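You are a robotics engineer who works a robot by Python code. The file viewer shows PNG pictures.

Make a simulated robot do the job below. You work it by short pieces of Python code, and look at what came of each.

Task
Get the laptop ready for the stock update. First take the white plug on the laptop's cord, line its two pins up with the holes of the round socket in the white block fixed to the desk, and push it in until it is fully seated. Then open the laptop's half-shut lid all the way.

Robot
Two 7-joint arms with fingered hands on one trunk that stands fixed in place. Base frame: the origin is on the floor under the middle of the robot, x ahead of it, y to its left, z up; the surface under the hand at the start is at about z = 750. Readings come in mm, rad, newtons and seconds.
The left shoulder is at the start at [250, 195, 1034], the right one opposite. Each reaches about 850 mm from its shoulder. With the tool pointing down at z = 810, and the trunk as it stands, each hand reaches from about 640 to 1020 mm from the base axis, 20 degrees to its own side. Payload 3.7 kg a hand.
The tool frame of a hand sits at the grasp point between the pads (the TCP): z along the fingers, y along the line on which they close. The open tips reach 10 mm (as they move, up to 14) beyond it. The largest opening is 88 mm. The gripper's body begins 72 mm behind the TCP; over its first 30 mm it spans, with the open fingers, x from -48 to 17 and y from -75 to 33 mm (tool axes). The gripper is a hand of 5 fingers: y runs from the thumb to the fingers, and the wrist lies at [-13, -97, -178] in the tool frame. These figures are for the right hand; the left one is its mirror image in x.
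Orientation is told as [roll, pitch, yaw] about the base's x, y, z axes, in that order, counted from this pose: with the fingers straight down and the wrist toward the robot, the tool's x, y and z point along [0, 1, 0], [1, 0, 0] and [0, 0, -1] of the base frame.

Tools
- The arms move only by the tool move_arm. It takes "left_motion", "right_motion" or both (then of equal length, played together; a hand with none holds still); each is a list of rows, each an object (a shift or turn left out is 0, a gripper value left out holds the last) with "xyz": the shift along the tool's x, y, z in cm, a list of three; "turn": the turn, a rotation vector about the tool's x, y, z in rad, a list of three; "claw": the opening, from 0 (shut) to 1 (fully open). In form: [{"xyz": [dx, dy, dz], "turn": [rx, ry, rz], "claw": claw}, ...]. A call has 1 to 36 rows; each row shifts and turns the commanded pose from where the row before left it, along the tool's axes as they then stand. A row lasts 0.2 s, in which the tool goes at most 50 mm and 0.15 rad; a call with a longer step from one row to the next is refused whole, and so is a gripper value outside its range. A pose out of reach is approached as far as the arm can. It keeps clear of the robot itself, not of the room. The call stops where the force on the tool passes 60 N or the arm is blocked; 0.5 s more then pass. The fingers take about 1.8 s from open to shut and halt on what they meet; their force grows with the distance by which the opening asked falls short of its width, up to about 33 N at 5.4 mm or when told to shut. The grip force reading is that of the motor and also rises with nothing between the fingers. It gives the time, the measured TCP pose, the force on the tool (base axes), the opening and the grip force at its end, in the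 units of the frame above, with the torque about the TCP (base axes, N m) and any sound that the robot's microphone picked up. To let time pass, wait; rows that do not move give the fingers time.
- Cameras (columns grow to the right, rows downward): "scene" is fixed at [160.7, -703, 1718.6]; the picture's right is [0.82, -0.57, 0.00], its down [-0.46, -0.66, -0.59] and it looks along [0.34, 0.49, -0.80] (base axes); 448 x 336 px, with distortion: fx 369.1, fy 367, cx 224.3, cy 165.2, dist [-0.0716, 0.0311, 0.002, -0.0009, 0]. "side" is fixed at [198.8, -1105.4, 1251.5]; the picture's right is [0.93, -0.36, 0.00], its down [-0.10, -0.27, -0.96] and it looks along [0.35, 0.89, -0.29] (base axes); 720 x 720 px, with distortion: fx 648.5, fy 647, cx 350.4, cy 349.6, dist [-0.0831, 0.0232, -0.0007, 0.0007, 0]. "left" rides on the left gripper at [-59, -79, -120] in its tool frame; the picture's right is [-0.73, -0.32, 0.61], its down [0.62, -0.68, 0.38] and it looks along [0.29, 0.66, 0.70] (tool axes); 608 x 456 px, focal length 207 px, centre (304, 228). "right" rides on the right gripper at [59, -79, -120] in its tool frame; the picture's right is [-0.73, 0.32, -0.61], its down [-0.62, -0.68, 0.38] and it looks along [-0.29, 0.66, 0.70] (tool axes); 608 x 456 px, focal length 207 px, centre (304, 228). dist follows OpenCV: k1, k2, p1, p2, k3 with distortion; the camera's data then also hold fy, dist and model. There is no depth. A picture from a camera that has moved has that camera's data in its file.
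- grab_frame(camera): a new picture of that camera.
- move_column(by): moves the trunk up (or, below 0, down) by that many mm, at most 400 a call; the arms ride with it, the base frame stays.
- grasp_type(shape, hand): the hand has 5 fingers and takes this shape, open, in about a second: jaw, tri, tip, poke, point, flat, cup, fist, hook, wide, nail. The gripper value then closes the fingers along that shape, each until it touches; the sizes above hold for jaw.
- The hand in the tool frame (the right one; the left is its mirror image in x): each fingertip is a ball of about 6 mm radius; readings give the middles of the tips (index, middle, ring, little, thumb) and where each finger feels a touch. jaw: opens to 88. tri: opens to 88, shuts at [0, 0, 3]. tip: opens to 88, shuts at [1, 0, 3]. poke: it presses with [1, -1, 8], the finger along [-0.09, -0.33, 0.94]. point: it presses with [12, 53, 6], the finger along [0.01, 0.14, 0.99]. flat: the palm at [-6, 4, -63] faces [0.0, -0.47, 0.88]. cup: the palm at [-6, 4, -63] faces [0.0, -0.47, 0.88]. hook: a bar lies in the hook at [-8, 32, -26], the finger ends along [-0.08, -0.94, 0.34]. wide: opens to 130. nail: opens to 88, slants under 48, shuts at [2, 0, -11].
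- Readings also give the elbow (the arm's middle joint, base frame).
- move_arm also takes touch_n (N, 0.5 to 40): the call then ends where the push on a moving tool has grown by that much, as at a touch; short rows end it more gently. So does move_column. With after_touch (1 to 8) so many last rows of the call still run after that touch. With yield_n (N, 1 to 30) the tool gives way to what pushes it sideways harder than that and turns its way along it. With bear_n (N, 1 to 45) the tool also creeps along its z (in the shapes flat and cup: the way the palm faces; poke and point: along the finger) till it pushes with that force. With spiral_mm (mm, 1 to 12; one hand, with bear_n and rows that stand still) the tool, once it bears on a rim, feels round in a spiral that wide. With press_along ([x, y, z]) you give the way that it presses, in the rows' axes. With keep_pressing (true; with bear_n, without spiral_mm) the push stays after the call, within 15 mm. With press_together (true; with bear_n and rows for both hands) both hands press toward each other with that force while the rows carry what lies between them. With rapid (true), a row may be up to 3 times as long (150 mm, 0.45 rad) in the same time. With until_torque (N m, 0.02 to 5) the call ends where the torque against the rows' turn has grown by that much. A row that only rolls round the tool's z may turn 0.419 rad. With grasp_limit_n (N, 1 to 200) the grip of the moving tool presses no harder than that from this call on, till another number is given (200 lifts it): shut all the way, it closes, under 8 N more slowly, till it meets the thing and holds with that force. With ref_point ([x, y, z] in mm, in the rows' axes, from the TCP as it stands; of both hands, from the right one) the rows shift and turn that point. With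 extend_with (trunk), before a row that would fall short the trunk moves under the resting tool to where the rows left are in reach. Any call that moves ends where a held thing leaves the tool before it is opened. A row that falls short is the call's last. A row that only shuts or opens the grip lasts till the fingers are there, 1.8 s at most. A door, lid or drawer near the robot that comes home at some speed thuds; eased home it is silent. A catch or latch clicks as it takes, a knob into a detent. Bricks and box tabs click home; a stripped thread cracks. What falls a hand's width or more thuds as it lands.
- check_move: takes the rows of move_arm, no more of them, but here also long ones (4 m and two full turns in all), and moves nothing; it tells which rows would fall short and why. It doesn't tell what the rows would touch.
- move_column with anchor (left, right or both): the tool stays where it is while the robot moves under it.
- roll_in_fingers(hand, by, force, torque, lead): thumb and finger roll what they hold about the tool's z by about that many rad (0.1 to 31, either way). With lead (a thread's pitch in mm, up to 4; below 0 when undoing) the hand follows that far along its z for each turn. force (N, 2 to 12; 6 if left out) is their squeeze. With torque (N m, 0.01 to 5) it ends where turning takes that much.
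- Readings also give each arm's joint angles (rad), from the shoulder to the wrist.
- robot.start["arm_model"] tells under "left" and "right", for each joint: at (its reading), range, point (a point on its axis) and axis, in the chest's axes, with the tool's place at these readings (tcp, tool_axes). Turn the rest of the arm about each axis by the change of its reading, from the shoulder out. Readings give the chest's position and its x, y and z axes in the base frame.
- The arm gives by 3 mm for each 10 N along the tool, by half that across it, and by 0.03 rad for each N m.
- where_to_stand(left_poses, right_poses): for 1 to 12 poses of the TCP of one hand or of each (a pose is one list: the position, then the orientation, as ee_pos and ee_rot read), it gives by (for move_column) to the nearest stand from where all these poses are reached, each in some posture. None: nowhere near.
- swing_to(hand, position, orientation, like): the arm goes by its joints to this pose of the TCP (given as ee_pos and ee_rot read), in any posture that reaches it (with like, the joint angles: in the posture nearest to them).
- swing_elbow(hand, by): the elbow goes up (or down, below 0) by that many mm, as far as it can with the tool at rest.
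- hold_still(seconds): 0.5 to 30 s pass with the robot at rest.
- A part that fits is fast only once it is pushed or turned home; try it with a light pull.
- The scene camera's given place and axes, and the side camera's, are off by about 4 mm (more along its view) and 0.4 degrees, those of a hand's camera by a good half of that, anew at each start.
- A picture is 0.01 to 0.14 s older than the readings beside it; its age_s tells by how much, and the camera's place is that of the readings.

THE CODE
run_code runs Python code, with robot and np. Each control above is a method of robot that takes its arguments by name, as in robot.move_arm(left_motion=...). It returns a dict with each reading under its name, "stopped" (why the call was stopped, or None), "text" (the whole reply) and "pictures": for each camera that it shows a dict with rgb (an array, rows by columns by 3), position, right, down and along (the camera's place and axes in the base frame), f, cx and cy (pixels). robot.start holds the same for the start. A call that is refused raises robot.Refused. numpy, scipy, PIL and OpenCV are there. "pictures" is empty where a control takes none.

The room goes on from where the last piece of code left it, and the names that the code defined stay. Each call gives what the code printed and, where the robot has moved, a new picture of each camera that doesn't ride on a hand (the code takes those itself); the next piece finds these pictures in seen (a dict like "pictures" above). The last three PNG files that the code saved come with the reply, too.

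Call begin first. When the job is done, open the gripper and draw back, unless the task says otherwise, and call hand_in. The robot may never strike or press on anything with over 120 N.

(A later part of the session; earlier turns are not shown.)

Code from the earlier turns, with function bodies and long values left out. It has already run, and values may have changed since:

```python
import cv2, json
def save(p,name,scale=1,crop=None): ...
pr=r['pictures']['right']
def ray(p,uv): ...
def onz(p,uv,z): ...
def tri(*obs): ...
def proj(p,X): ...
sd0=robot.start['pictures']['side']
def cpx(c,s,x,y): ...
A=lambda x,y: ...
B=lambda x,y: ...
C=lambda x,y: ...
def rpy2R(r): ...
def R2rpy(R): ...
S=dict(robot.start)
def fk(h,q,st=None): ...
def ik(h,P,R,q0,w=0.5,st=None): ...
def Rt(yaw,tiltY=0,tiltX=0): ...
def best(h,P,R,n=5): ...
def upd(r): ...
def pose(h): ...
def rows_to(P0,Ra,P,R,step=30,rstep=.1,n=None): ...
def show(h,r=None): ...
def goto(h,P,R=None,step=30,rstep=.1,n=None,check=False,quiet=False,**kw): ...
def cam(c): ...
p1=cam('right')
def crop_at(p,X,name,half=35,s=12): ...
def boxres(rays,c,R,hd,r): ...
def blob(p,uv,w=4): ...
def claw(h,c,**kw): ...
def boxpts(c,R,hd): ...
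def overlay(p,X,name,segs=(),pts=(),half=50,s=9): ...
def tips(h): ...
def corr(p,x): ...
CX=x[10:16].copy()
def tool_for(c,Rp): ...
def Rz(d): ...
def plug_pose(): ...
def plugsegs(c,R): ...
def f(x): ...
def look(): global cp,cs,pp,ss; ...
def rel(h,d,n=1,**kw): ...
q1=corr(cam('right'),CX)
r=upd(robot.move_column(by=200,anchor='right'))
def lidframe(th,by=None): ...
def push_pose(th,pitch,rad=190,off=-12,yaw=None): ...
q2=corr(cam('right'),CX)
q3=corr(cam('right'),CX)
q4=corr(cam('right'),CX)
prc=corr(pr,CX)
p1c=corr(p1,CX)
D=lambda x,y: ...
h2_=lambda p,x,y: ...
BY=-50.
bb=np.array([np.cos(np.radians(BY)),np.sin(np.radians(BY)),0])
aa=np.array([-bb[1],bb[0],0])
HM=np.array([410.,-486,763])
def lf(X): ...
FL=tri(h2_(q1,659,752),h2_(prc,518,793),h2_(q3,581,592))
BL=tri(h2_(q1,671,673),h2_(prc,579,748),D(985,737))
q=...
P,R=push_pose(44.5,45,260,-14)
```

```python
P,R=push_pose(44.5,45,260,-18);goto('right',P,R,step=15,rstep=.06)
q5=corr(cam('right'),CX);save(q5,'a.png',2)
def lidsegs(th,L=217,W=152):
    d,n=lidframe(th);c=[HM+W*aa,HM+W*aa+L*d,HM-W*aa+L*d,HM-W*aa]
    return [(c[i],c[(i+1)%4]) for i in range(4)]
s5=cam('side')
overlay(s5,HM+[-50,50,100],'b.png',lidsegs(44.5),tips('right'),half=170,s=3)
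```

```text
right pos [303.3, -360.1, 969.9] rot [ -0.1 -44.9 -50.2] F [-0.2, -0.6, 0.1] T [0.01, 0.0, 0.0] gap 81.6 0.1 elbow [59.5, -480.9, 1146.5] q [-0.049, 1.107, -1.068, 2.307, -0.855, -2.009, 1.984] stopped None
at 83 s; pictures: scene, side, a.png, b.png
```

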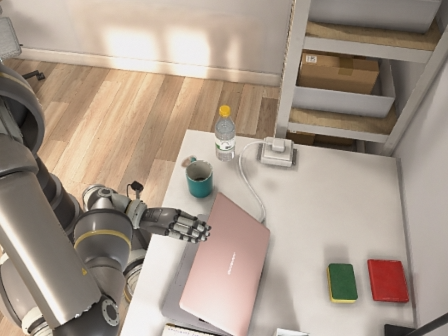

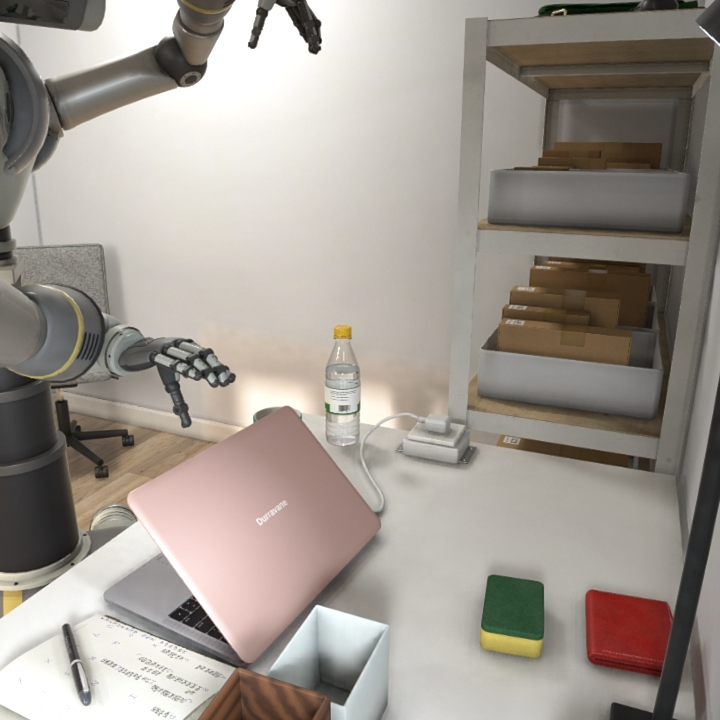

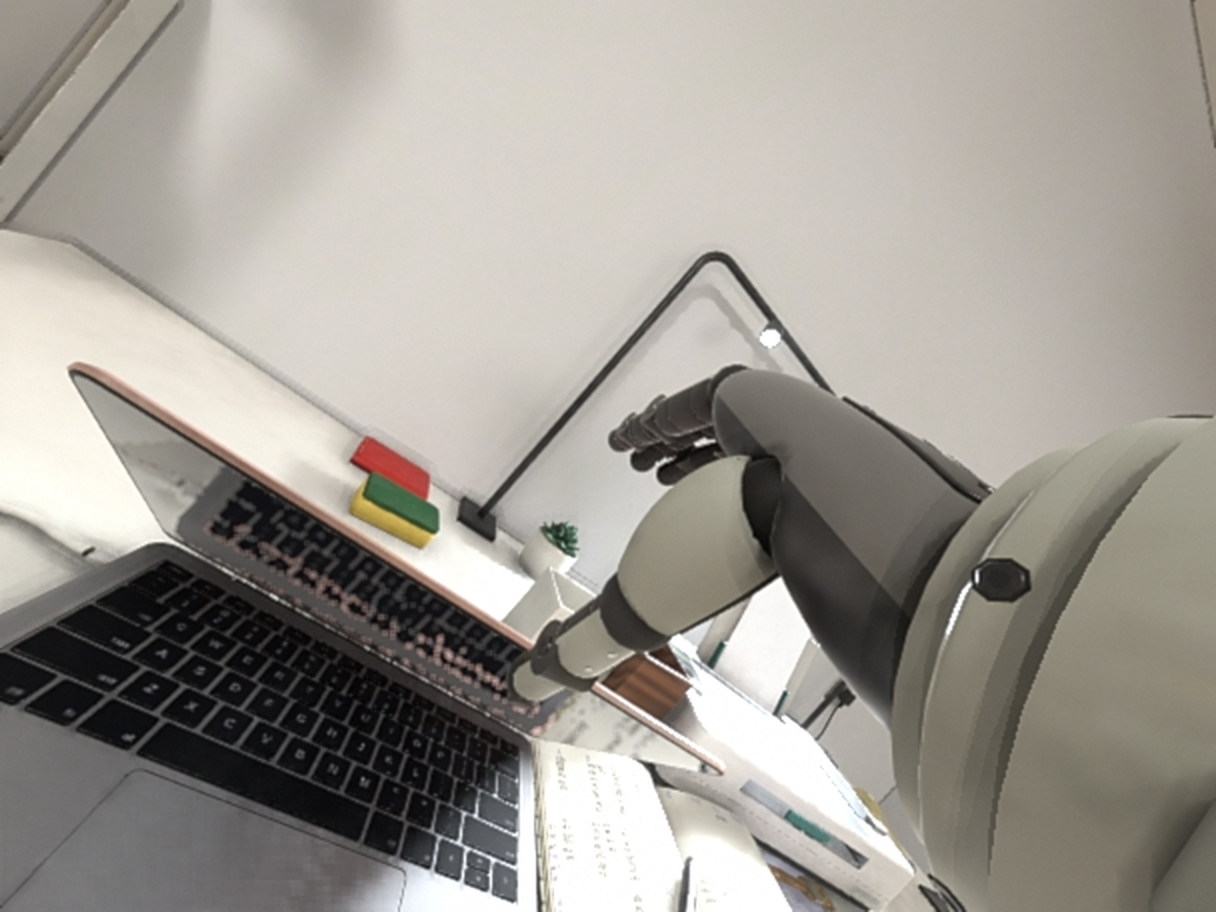

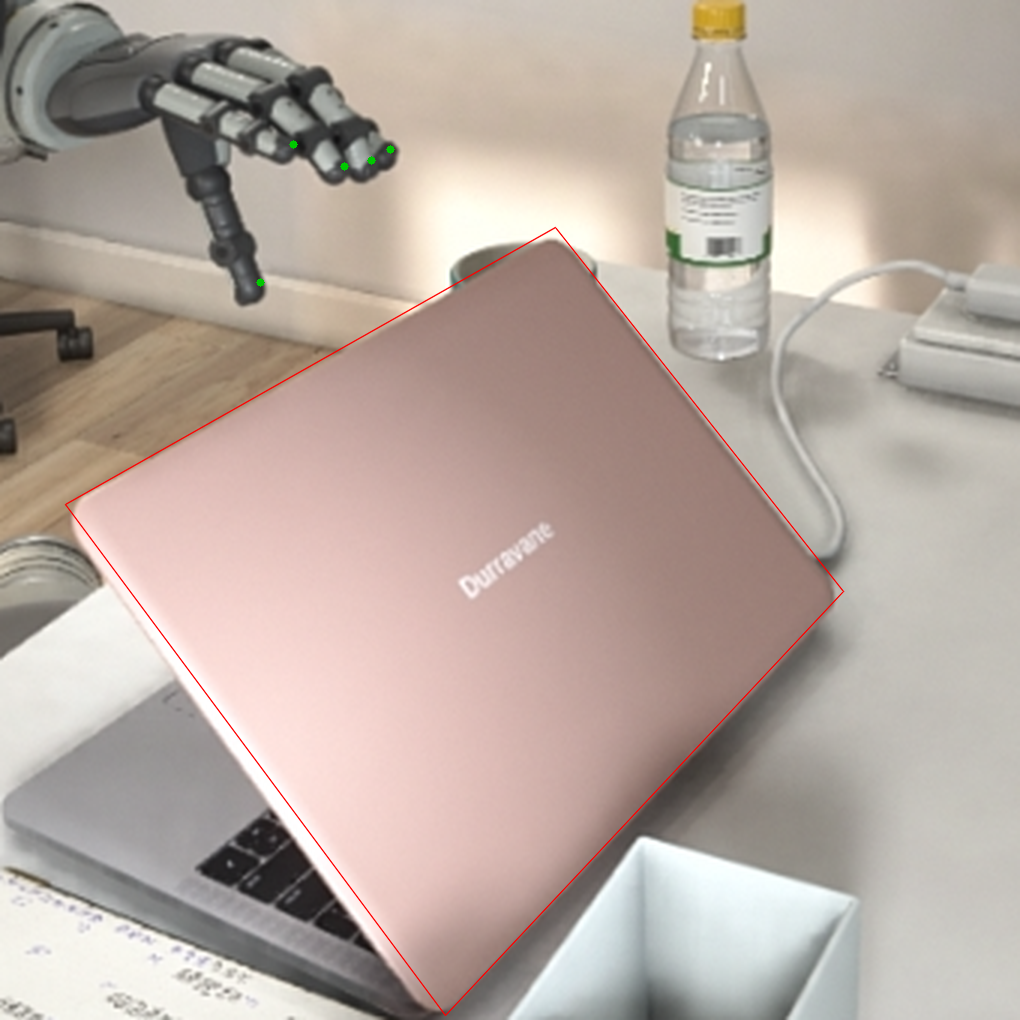

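```python
P,R=push_pose(44.5,45,197,-24);goto('right',P,R,check=True)
goto('right',P,R,step=6,touch_n=2.5)
print(S.get('right_touch'),lf(tips('right')[4]))
q6=corr(cam('right'),CX);save(q6,'a.png',2)
s6=cam('side')
overlay(s6,HM+[-50,50,100],'b.png',lidsegs(44.5),tips('right'),half=170,s=3)
```

```text
every row is in reach
right fingertips at the last pose, as now bent (base frame): [[359.0, -415.0, 952.0], [349.0, -425.0, 952.0], [337.0, -432.0, 954.0], [319.0, -431.0, 964.0], [309.0, -364.0, 882.0]]
right pos [331.2, -390.4, 919.7] rot [ -0.2 -45.  -49.7] F [0.5, 0.6, -0.7] T [0.01, 0.02, 0.01] gap 81.6 0.1 elbow [36.9, -466.2, 1126.6] q [-0.183, 1.023, -0.845, 2.091, -0.864, -1.77, 2.032] stopped None
[[8.0, 18.6, 3.2], [-7.4, 19.0, 2.2], None, None, [-0.8, -17.3, 1.7]] [   1.  -158.6  120.7]
at 89 s; pictures: scene, side, a.png, b.png
```

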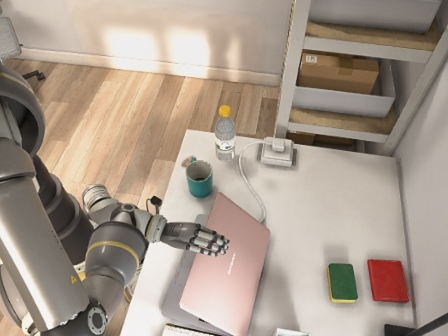

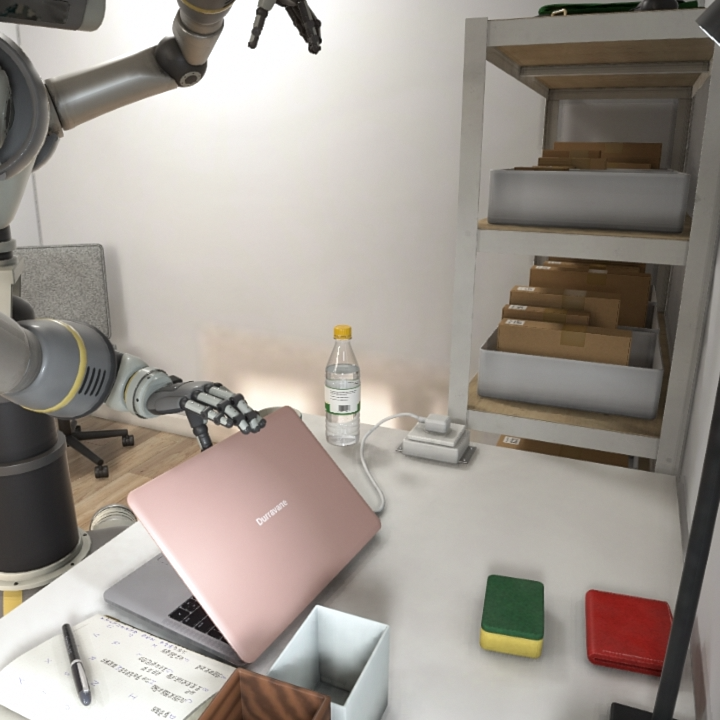

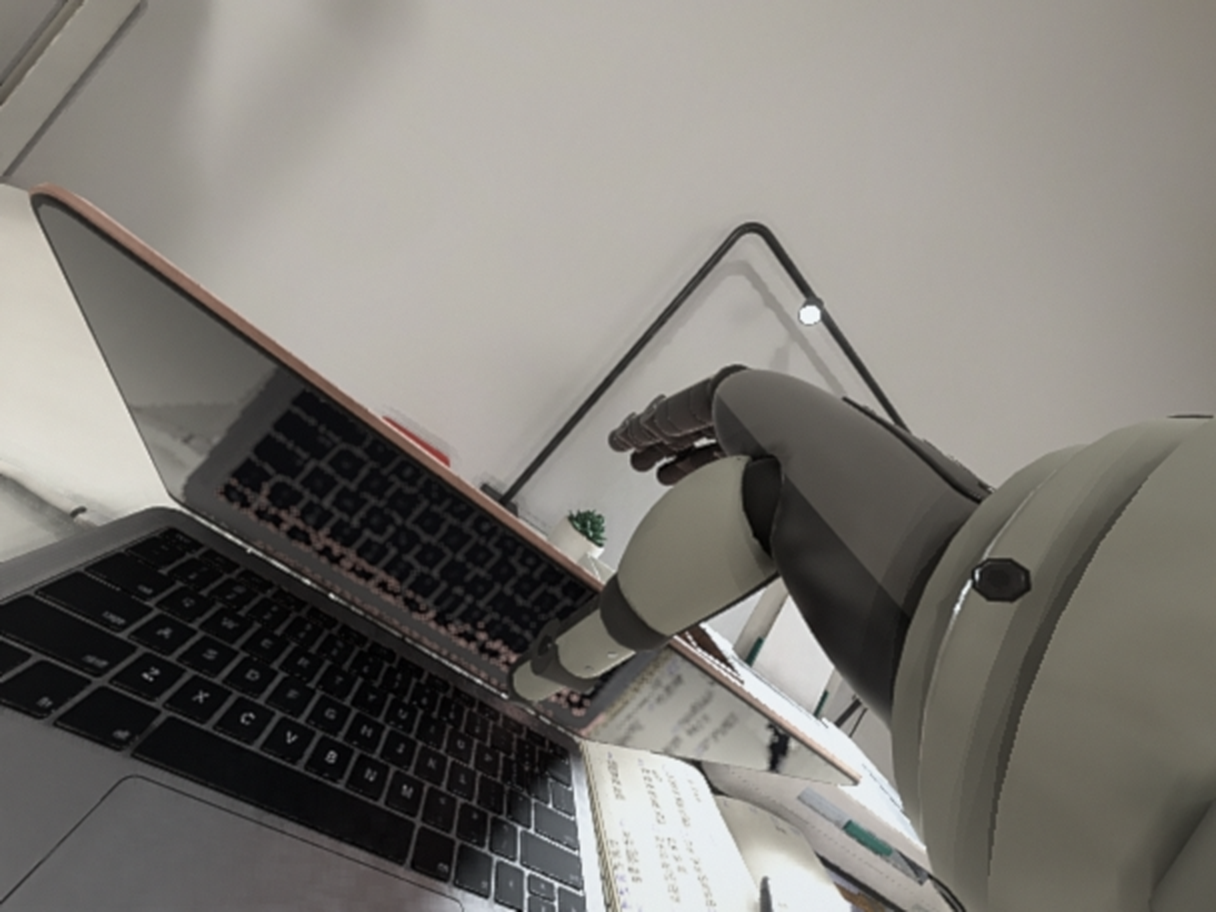

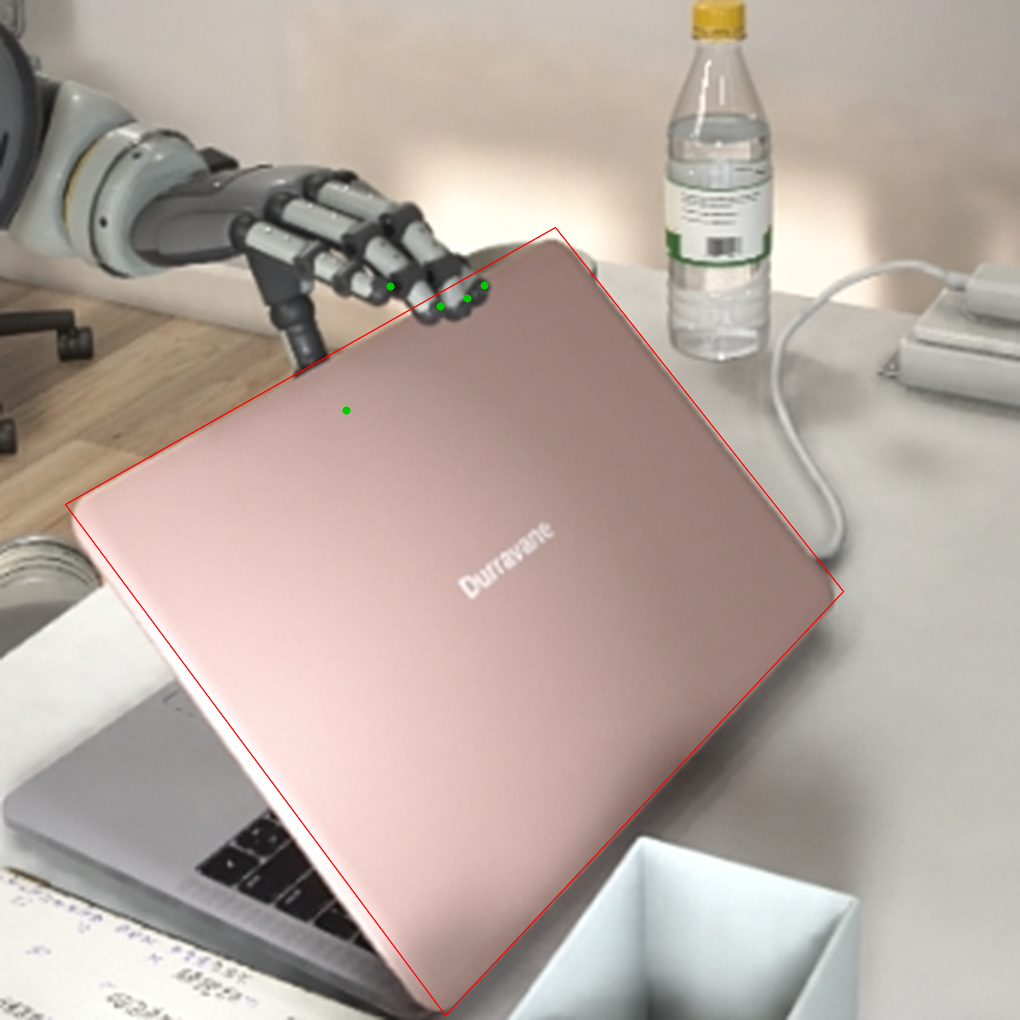

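```python
def upd(r):
    for k in ('right_touch','left_touch','right_mean force','left_mean force'): S.pop(k,None)
    for k,v in r.items():
        if k!='pictures': S[k]=v
    return r
def pitch_of(th): return np.interp(th,[45,70,90,110,125],[45,35,23,10,3])
def thumb_th(off=-13):
    x=lf(tips('right')[4]);rr=np.hypot(x[1],x[2])
    return np.degrees(np.arctan2(x[2],-x[1])+np.arcsin(-off/rr)),rr
def arc(th1,dth=1.5,rad=200,still=3,check=False,**kw):
    th0=thumb_th()[0];P0,Ra=pose('right');rows=[]
    n=max(1,int(np.ceil(abs(th1-th0)/dth)))
    for th in np.linspace(th0,th1,n+1)[1:]:
        P,R=push_pose(th,pitch_of(th),rad,-13);rows+=rows_to(P0,Ra,P,R,n=1);P0,Ra=P,R
    if check: print(robot.check_move(right_motion=rows)['text']);return
    r=upd(robot.move_arm(right_motion=rows+[{}]*still,**kw));show('right')
    F=np.array(S.get('right_mean force',S['right_ft_force']));th=thumb_th();d,n=lidframe(th[0])
    print('th',np.round(th,1),'F n,d,a',np.round([F@n,F@d,F@aa],2),'touch',S.get('right_touch'),r['text'].split('chest axes')[1].split('\n')[1:])
    return r
arc(125,dth=3,check=True)
arc(55,touch_n=8)
s7=cam('side')
overlay(s7,HM+[-50,50,100],'b.png',lidsegs(thumb_th()[0]),tips('right'),half=170,s=3)
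```

```text
every row is in reach
right fingertips at the last pose, as now bent (base frame): [[544.0, -638.0, 938.0], [534.0, -648.0, 937.0], [523.0, -657.0, 940.0], [511.0, -663.0, 955.0], [477.0, -566.0, 933.0]]
right pos [353.0, -417.8, 951.5] rot [  0.1 -41.3 -50.1] F [-0.4, 0.4, -1.3] T [-0.02, -0.01, -0.01] gap 80.3 0.1 elbow [48.4, -492.8, 1164.8] q [-0.183, 1.159, -0.738, 2.178, -0.67, -1.71, 2.023] stopped None
th [ 55.3 197.6] F n,d,a [-2.32  0.48 -0.11] touch [None, None, None, None, [1.4, -40.3, -10.9]] []
at 94 s; pictures: scene, side, b.png
```

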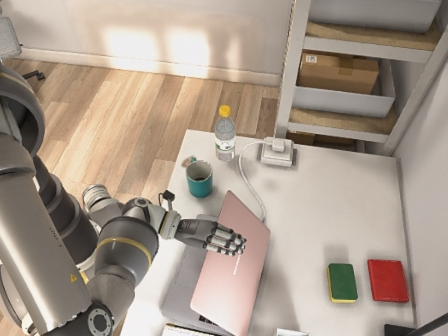

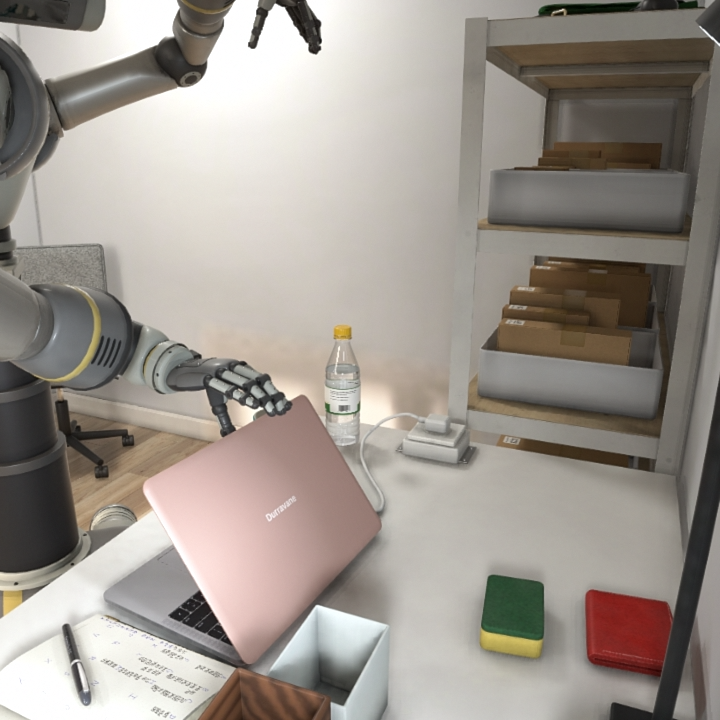

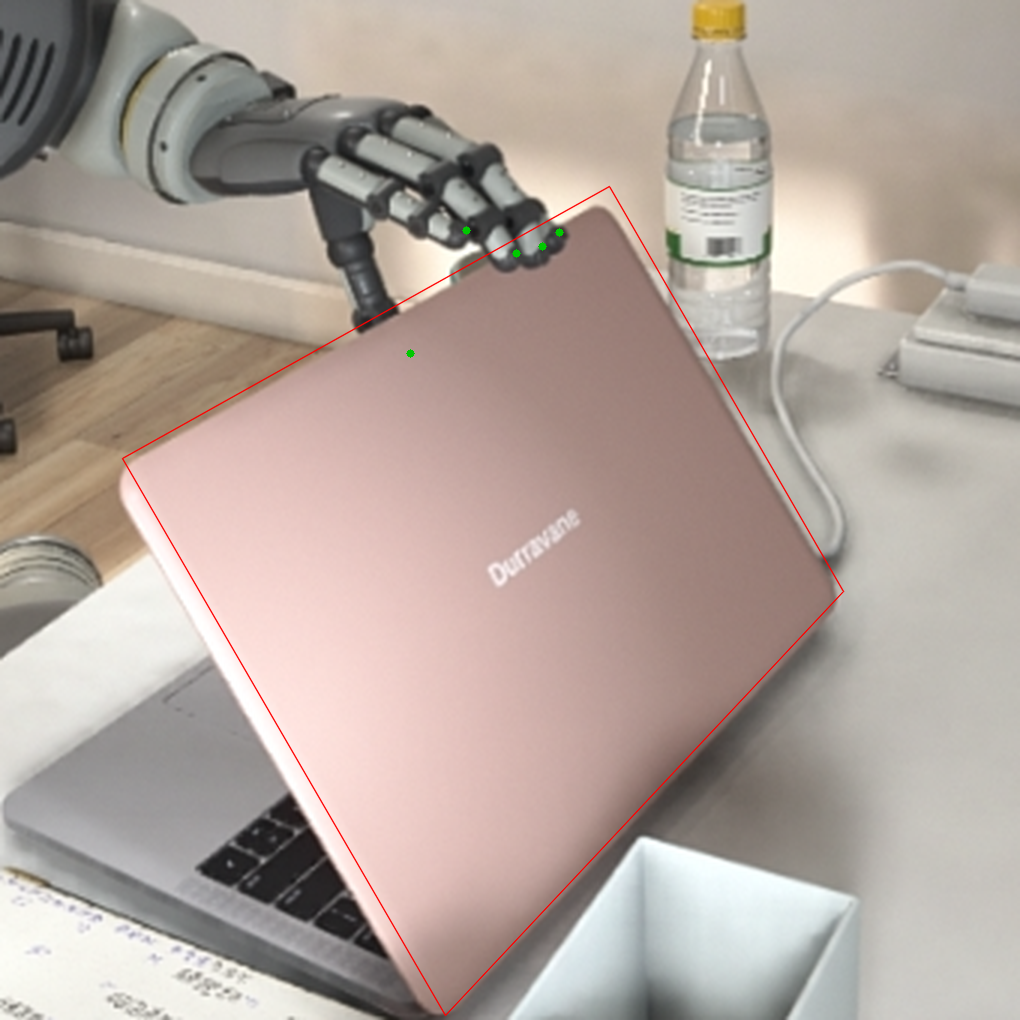

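```python
def baseshift(s,ref=sd0):
    out=[]
    for (x0,y0,x1,y1) in [(98,578,135,612),(305,600,395,640)]:
        a=cv2.cvtColor(np.array(ref['rgb'],np.uint8),cv2.COLOR_RGB2GRAY).astype(np.float32)[y0:y1,x0:x1]
        b=cv2.cvtColor(np.array(s['rgb'],np.uint8),cv2.COLOR_RGB2GRAY).astype(np.float32)[y0:y1,x0:x1]
        try:
            cc,W=cv2.findTransformECC(a,b,np.eye(2,3,dtype=np.float32),cv2.MOTION_TRANSLATION);out.append((W[:,2].round(2).tolist(),round(cc,3)))
        except Exception as e: out.append(None)
    print('base, box shift px',out)
baseshift(s7)
arc(75,rad=198,touch_n=4)
s8=cam('side');baseshift(s8)
overlay(s8,HM+[-20,20,110],'a.png',lidsegs(thumb_th()[0]),tips('right'),half=170,s=3)
if S.get('right_touch') and not S['stopped']:
    arc(92,rad=197,touch_n=4)
    s9=cam('side');baseshift(s9)
    overlay(s9,HM+[-20,20,110],'b.png',lidsegs(thumb_th()[0]),tips('right'),half=170,s=3)
    q7=corr(cam('right'),CX);save(q7,'c.png',2)
```

```text
base, box shift px [([-0.6200000047683716, -0.27000001072883606], 0.933), ([-0.05999999865889549, 0.10000000149011612], 0.99)]
right pos [394.9, -469.9, 978.2] rot [  0.1 -31.9 -50. ] F [-1.0, 1.9, -0.8] T [-0.02, 0.04, 0.0] gap 78.0 0.0 elbow [65.4, -516.9, 1228.1] q [-0.14, 1.353, -0.583, 2.155, -0.279, -1.489, 2.021] stopped None
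th [ 75.4 198.5] F n,d,a [-2.35 -0.71  0.06] touch [None, None, None, None, [0.3, -44.1, 1.3]] []
base, box shift px [([-0.5799999833106995, -0.10999999940395355], 0.954), ([-0.05000000074505806, 0.10000000149011612], 0.981)]
right pos [436.2, -515.5, 979.9] rot [  0.2 -21.9 -50.1] F [-0.3, 1.9, -0.9] T [0.02, -0.01, 0.0] gap 76.4 0.1 elbow [78.1, -521.8, 1247.0] q [-0.045, 1.405, -0.501, 1.983, 0.042, -1.225, 1.881] stopped None
th [ 92.4 197.9] F n,d,a [-2.04 -0.56 -0.07] touch [None, None, None, None, [0.2, -43.0, 2.6]] []
base, box shift px [([-0.49000000953674316, 0.6000000238418579], 0.941), ([-0.05999999865889549, 0.10000000149011612], 0.975)]
at 105 s; pictures: scene, side, a.png, b.png, c.png
```

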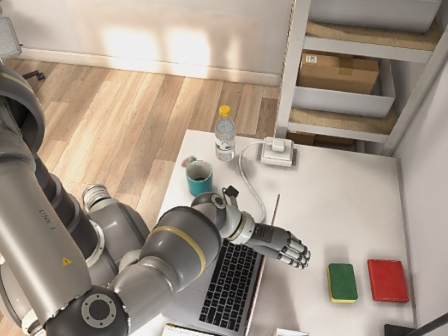

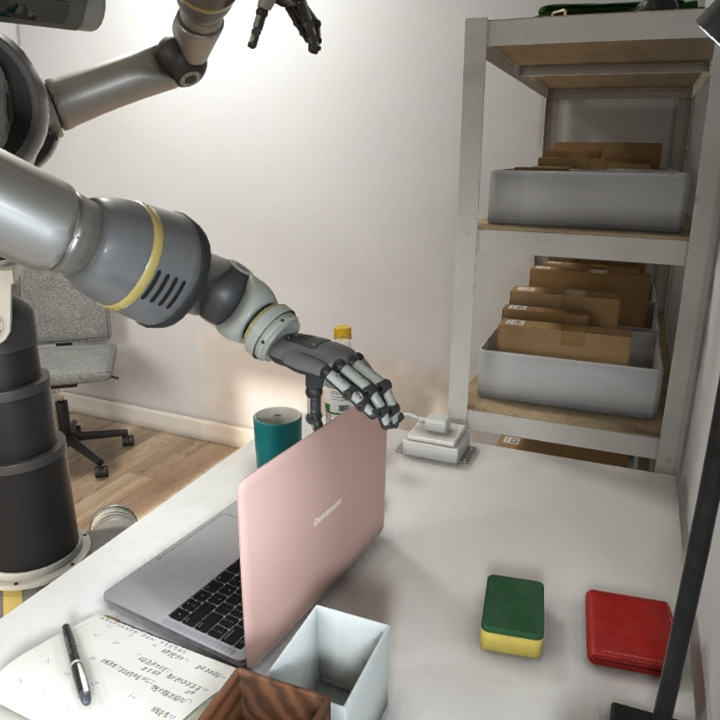

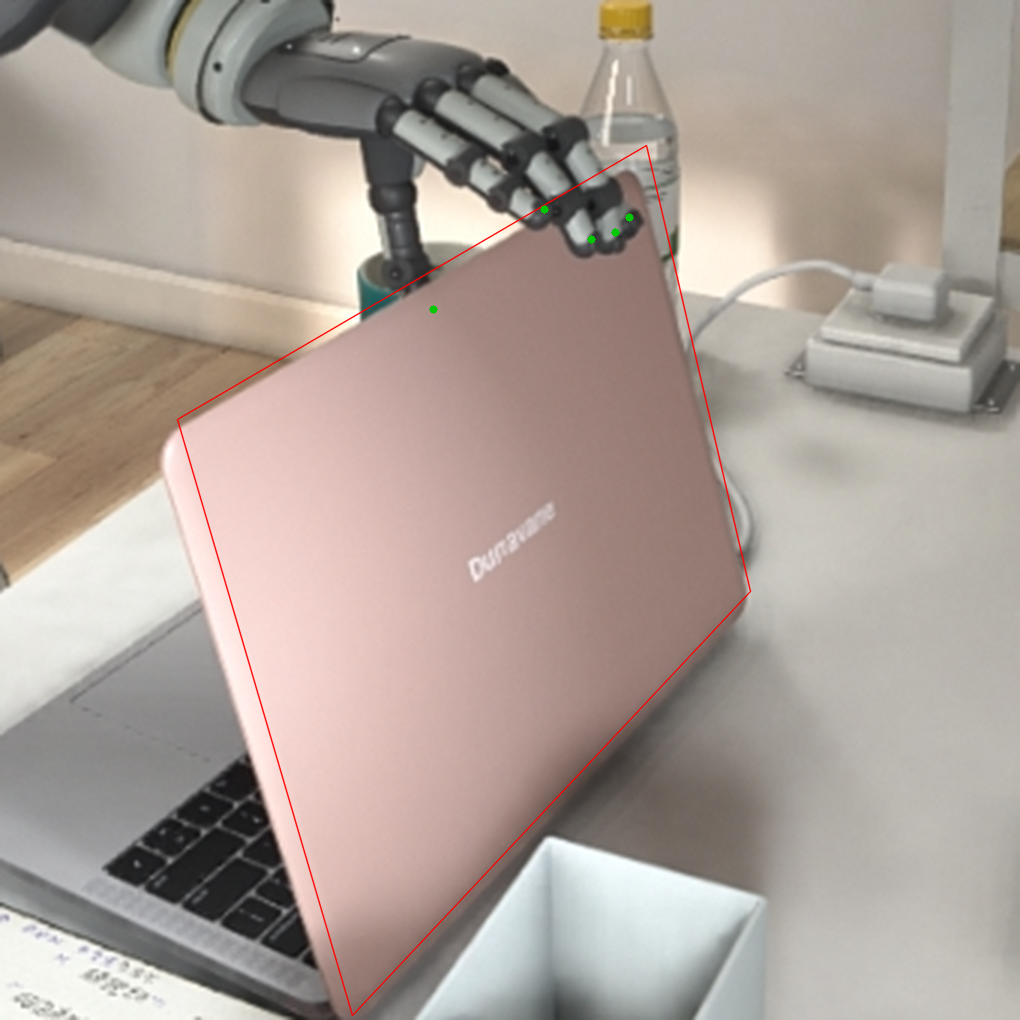

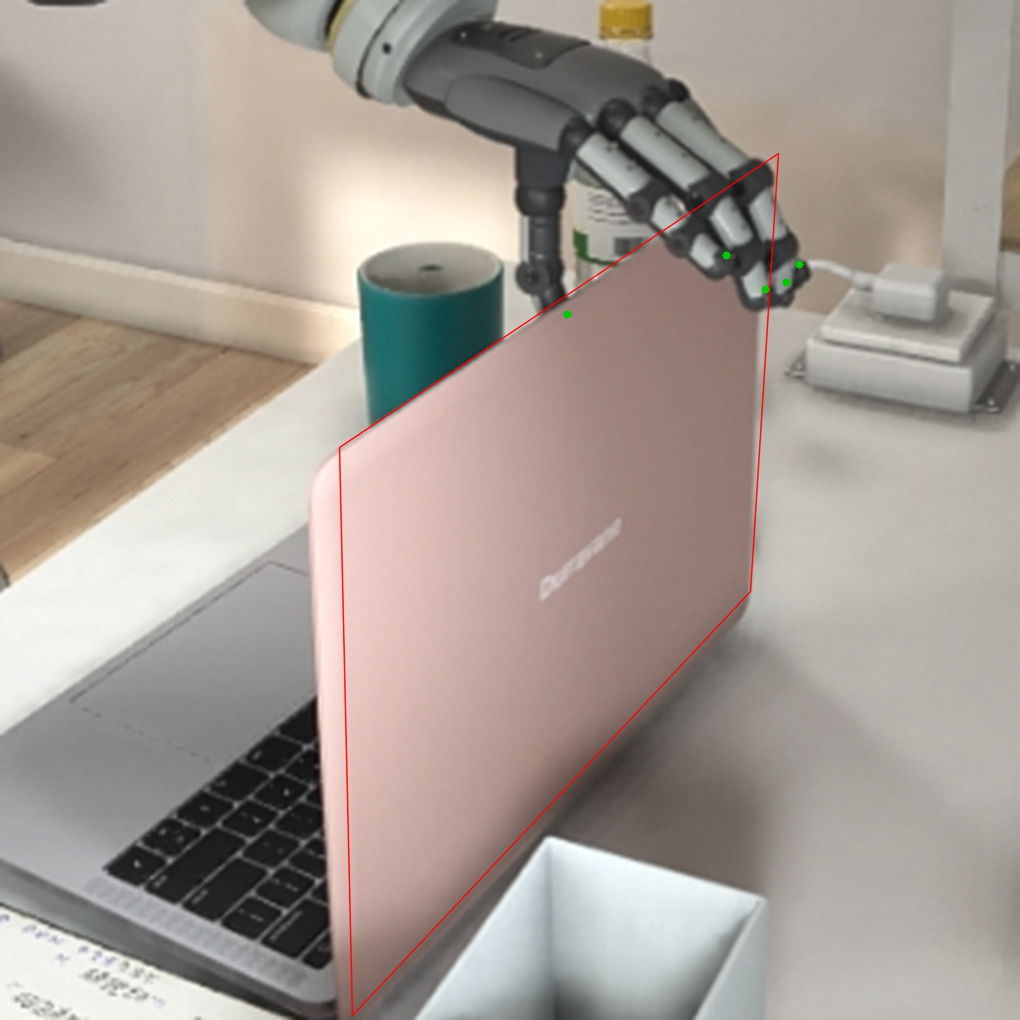

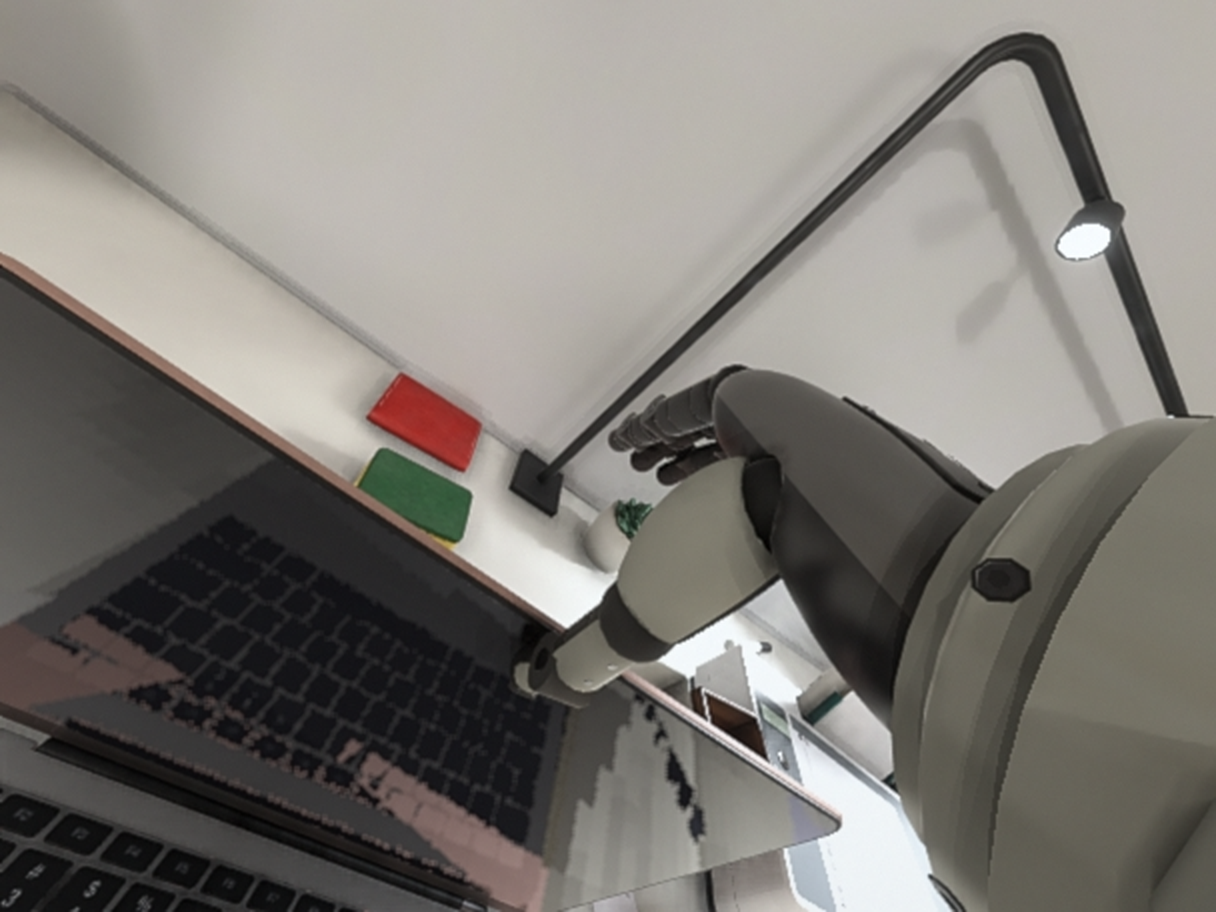

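```python
def fn():
    F=np.array(S.get('right_mean force',S['right_ft_force']));return -F@lidframe(thumb_th()[0])[1]
hist=[]
for th in (97,102,106,110,114,118):
    arc(th,dth=1,rad=196,still=4,touch_n=3)
    s=cam('side');baseshift(s);hist.append((th,s))
    if S['stopped'] or fn()>3 or not S.get('right_touch'): break
overlay(s,HM+[20,-20,110],'b.png',lidsegs(thumb_th()[0]),tips('right'),half=170,s=3)
```

```text
right pos [447.9, -530.2, 974.1] rot [ -0.2 -18.4 -50.1] F [-1.0, 2.4, 0.6] T [0.01, 0.02, -0.03] gap 75.8 0.0 elbow [79.8, -519.9, 1245.8] q [-0.003, 1.393, -0.489, 1.904, 0.143, -1.152, 1.791] stopped None
th [ 98.  195.6] F n,d,a [-1.76 -0.47  0.74] touch [None, None, None, None, [-0.6, -43.6, 3.5]] []
base, box shift px [([-0.5099999904632568, 0.6000000238418579], 0.941), ([-0.07000000029802322, 0.09000000357627869], 0.971)]
right pos [457.7, -544.1, 974.0] rot [  0.1 -14.9 -49.7] F [-1.1, 0.8, -0.3] T [0.08, 0.03, -0.01] gap 77.3 0.0 elbow [85.3, -518.6, 1244.3] q [0.042, 1.381, -0.478, 1.824, 0.25, -1.079, 1.688] stopped None
th [102.  199.9] F n,d,a [-0.89 -0.11 -0.07] touch [None, None, None, None, [0.0, -42.1, 2.9]] []
base, box shift px [([-0.5, 0.5799999833106995], 0.939), ([-0.0, 0.10000000149011612], 0.967)]
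right pos [467.1, -553.8, 966.2] rot [  0.2 -12.6 -50.3] F [-1.4, 1.5, -0.3] T [0.05, 0.0, -0.02] gap 76.3 0.0 elbow [93.8, -514.9, 1229.2] q [0.098, 1.332, -0.48, 1.738, 0.311, -1.051, 1.588] stopped None
th [106.5 196. ] F n,d,a [-1.38 -0.44  0.61] touch [None, None, None, None, [1.3, -42.5, 3.1]] []
base, box shift px [([-0.47999998927116394, 0.5799999833106995], 0.939), ([0.0, 0.11999999731779099], 0.961)]
right pos [476.3, -565.3, 961.5] rot [ -0.1 -10.3 -49.7] F [-0.8, 0.9, 0.1] T [-0.04, 0.02, -0.01] gap 76.2 0.0 elbow [96.5, -511.7, 1218.3] q [0.155, 1.297, -0.485, 1.655, 0.384, -1.014, 1.477] stopped None
th [110.9 198.2] F n,d,a [-1.35 -0.53 -0.02] touch [None, None, None, None, [-0.3, -40.9, 3.1]] []
base, box shift px [([-0.5, 0.6000000238418579], 0.939), ([0.1599999964237213, 0.2199999988079071], 0.952)]
right pos [485.9, -575.2, 955.6] rot [ -0.1  -8.1 -50.1] F [-1.3, 0.4, 0.3] T [0.0, 0.03, 0.02] gap 76.2 0.1 elbow [103.6, -506.6, 1209.8] q [0.215, 1.255, -0.492, 1.571, 0.442, -1.0, 1.379] stopped None
th [114.6 198.5] F n,d,a [-1.26  0.06 -0.24] touch [None, None, None, None, [0.4, -42.8, 3.1]] []
base, box shift px [([-0.5, 0.5699999928474426], 0.938), ([0.27000001072883606, 0.2800000011920929], 0.942)]
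right pos [493.9, -584.4, 948.0] rot [ -0.2  -6.2 -50.2] F [-0.9, -0.1, 1.3] T [0.02, 0.02, 0.02] gap 77.5 0.1 elbow [113.8, -498.3, 1199.1] q [0.272, 1.211, -0.503, 1.478, 0.492, -0.979, 1.281] stopped None
th [118.5 196.2] F n,d,a [-1.01  0.44 -0.03] touch [None, None, None, None, [-0.1, -43.1, 3.9]] []
base, box shift px [([-0.5, 0.5899999737739563], 0.939), ([0.5400000214576721, 0.4099999964237213], 0.922)]
at 120 s; pictures: scene, side, b.png
```

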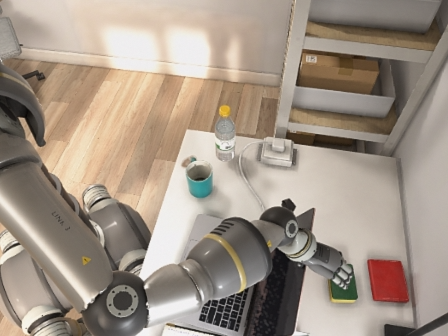

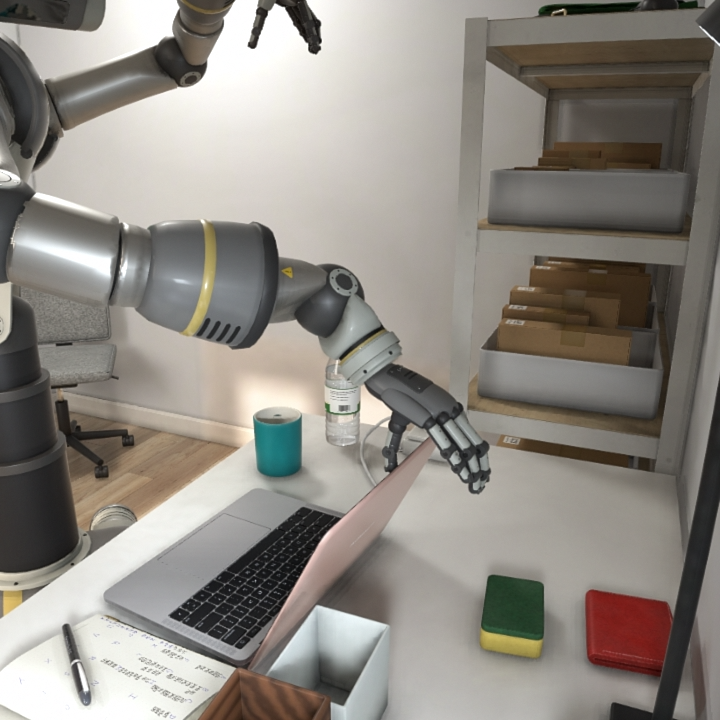

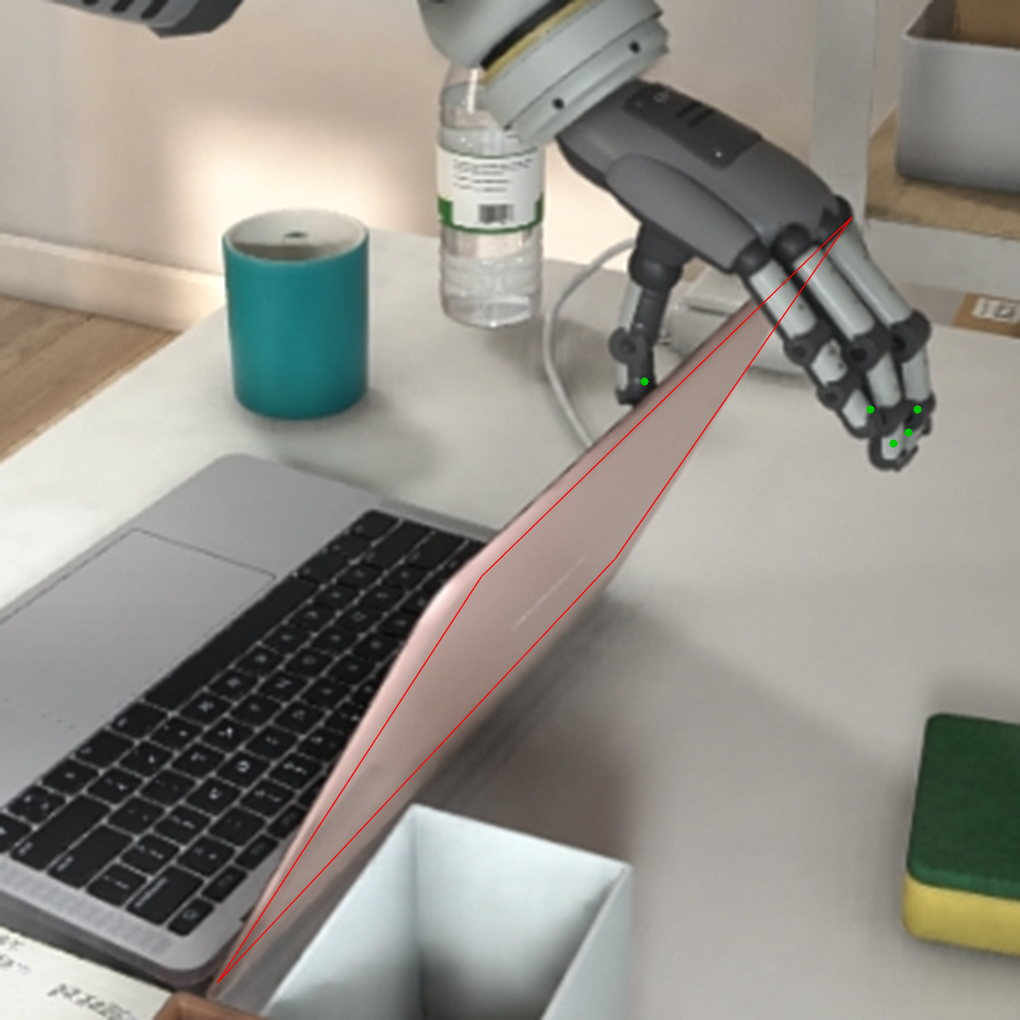

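```python
sref=s
def baseshift(s,ref=None):
    ref=ref or sref;out=[]
    for (x0,y0,x1,y1) in [(98,578,135,612),(235,480,275,505),(372,615,398,660)]:
        a=cv2.cvtColor(np.array(ref['rgb'],np.uint8),cv2.COLOR_RGB2GRAY).astype(np.float32)[y0:y1,x0:x1]
        b=cv2.cvtColor(np.array(s['rgb'],np.uint8),cv2.COLOR_RGB2GRAY).astype(np.float32)[y0:y1,x0:x1]
        try:
            cc,W=cv2.findTransformECC(a,b,np.eye(2,3,dtype=np.float32),cv2.MOTION_TRANSLATION);out.append([round(float(v),2) for v in W[:,2]])
        except Exception as e: out.append([9,9])
    print('baseR, baseL, box shift px',out);return np.abs(out).max()
for th in (120.5,122.5,124.5,126.5):
    arc(th,dth=.7,rad=195,still=5,touch_n=3)
    s=cam('side');m=baseshift(s);hist.append((th,s))
    if S['stopped'] or fn()>2.3 or not S.get('right_touch') or m>.5: break
save(s,'b.png',3,(90,400,450,720))
sc=cam('scene');save(sc,'a.png',5,(200,196,400,336))
q8=corr(cam('right'),CX);save(q8,'c.png',2)
```

```text
right pos [498.5, -592.5, 943.4] rot [  0.2  -4.9 -49.8] F [-1.2, 0.8, -0.2] T [0.03, -0.02, -0.04] gap 76.1 0.1 elbow [117.0, -500.8, 1197.3] q [0.3, 1.196, -0.506, 1.424, 0.531, -0.953, 1.22] stopped None
th [121.5 198.2] F n,d,a [-0.87 -0.24  0.31] touch [None, None, None, None, [0.5, -42.5, 3.8]] []
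baseR, baseL, box shift px [[-0.02, 0.01], [0.09, -0.01], [0.01, -0.01]]
right pos [501.4, -597.2, 939.5] rot [ -0.1  -4.2 -50.1] F [-2.1, 0.6, 0.4] T [0.04, 0.01, -0.06] gap 76.1 0.1 elbow [121.9, -495.5, 1191.1] q [0.33, 1.173, -0.513, 1.381, 0.546, -0.953, 1.18] stopped None
th [123.3 197.9] F n,d,a [-0.74 -0.07  0.09] touch [None, None, None, None, [0.3, -42.5, 4.1]] []
baseR, baseL, box shift px [[-0.02, 0.01], [0.03, 0.02], [0.03, 0.01]]
right pos [504.8, -599.4, 934.9] rot [  0.2  -3.4 -50.2] F [-1.5, 0.8, 0.2] T [-0.01, 0.03, 0.01] gap 76.1 0.1 elbow [129.6, -494.0, 1187.6] q [0.358, 1.148, -0.518, 1.332, 0.567, -0.942, 1.138] stopped None
th [124.8 197. ] F n,d,a [-0.71  0.02 -0.08] touch [None, None, None, None, [1.0, -42.4, 3.7]] []
baseR, baseL, box shift px [[-0.02, -0.01], [0.03, -0.01], [0.06, -0.01]]
right pos [510.5, -602.6, 931.7] rot [  0.2  -2.8 -49.6] F [-1.1, 0.6, 1.3] T [0.03, 0.0, -0.02] gap 76.9 0.0 elbow [135.4, -487.6, 1181.5] q [0.389, 1.127, -0.525, 1.283, 0.583, -0.93, 1.086] stopped None
th [126.7 197. ] F n,d,a [-0.67 -0.14  0.33] touch [None, None, None, None, [0.4, -43.4, 4.2]] []
baseR, baseL, box shift px [[-0.03, -0.02], [0.06, 0.03], [0.05, 0.01]]
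at 131 s; pictures: scene, side, b.png, a.png, c.png
```

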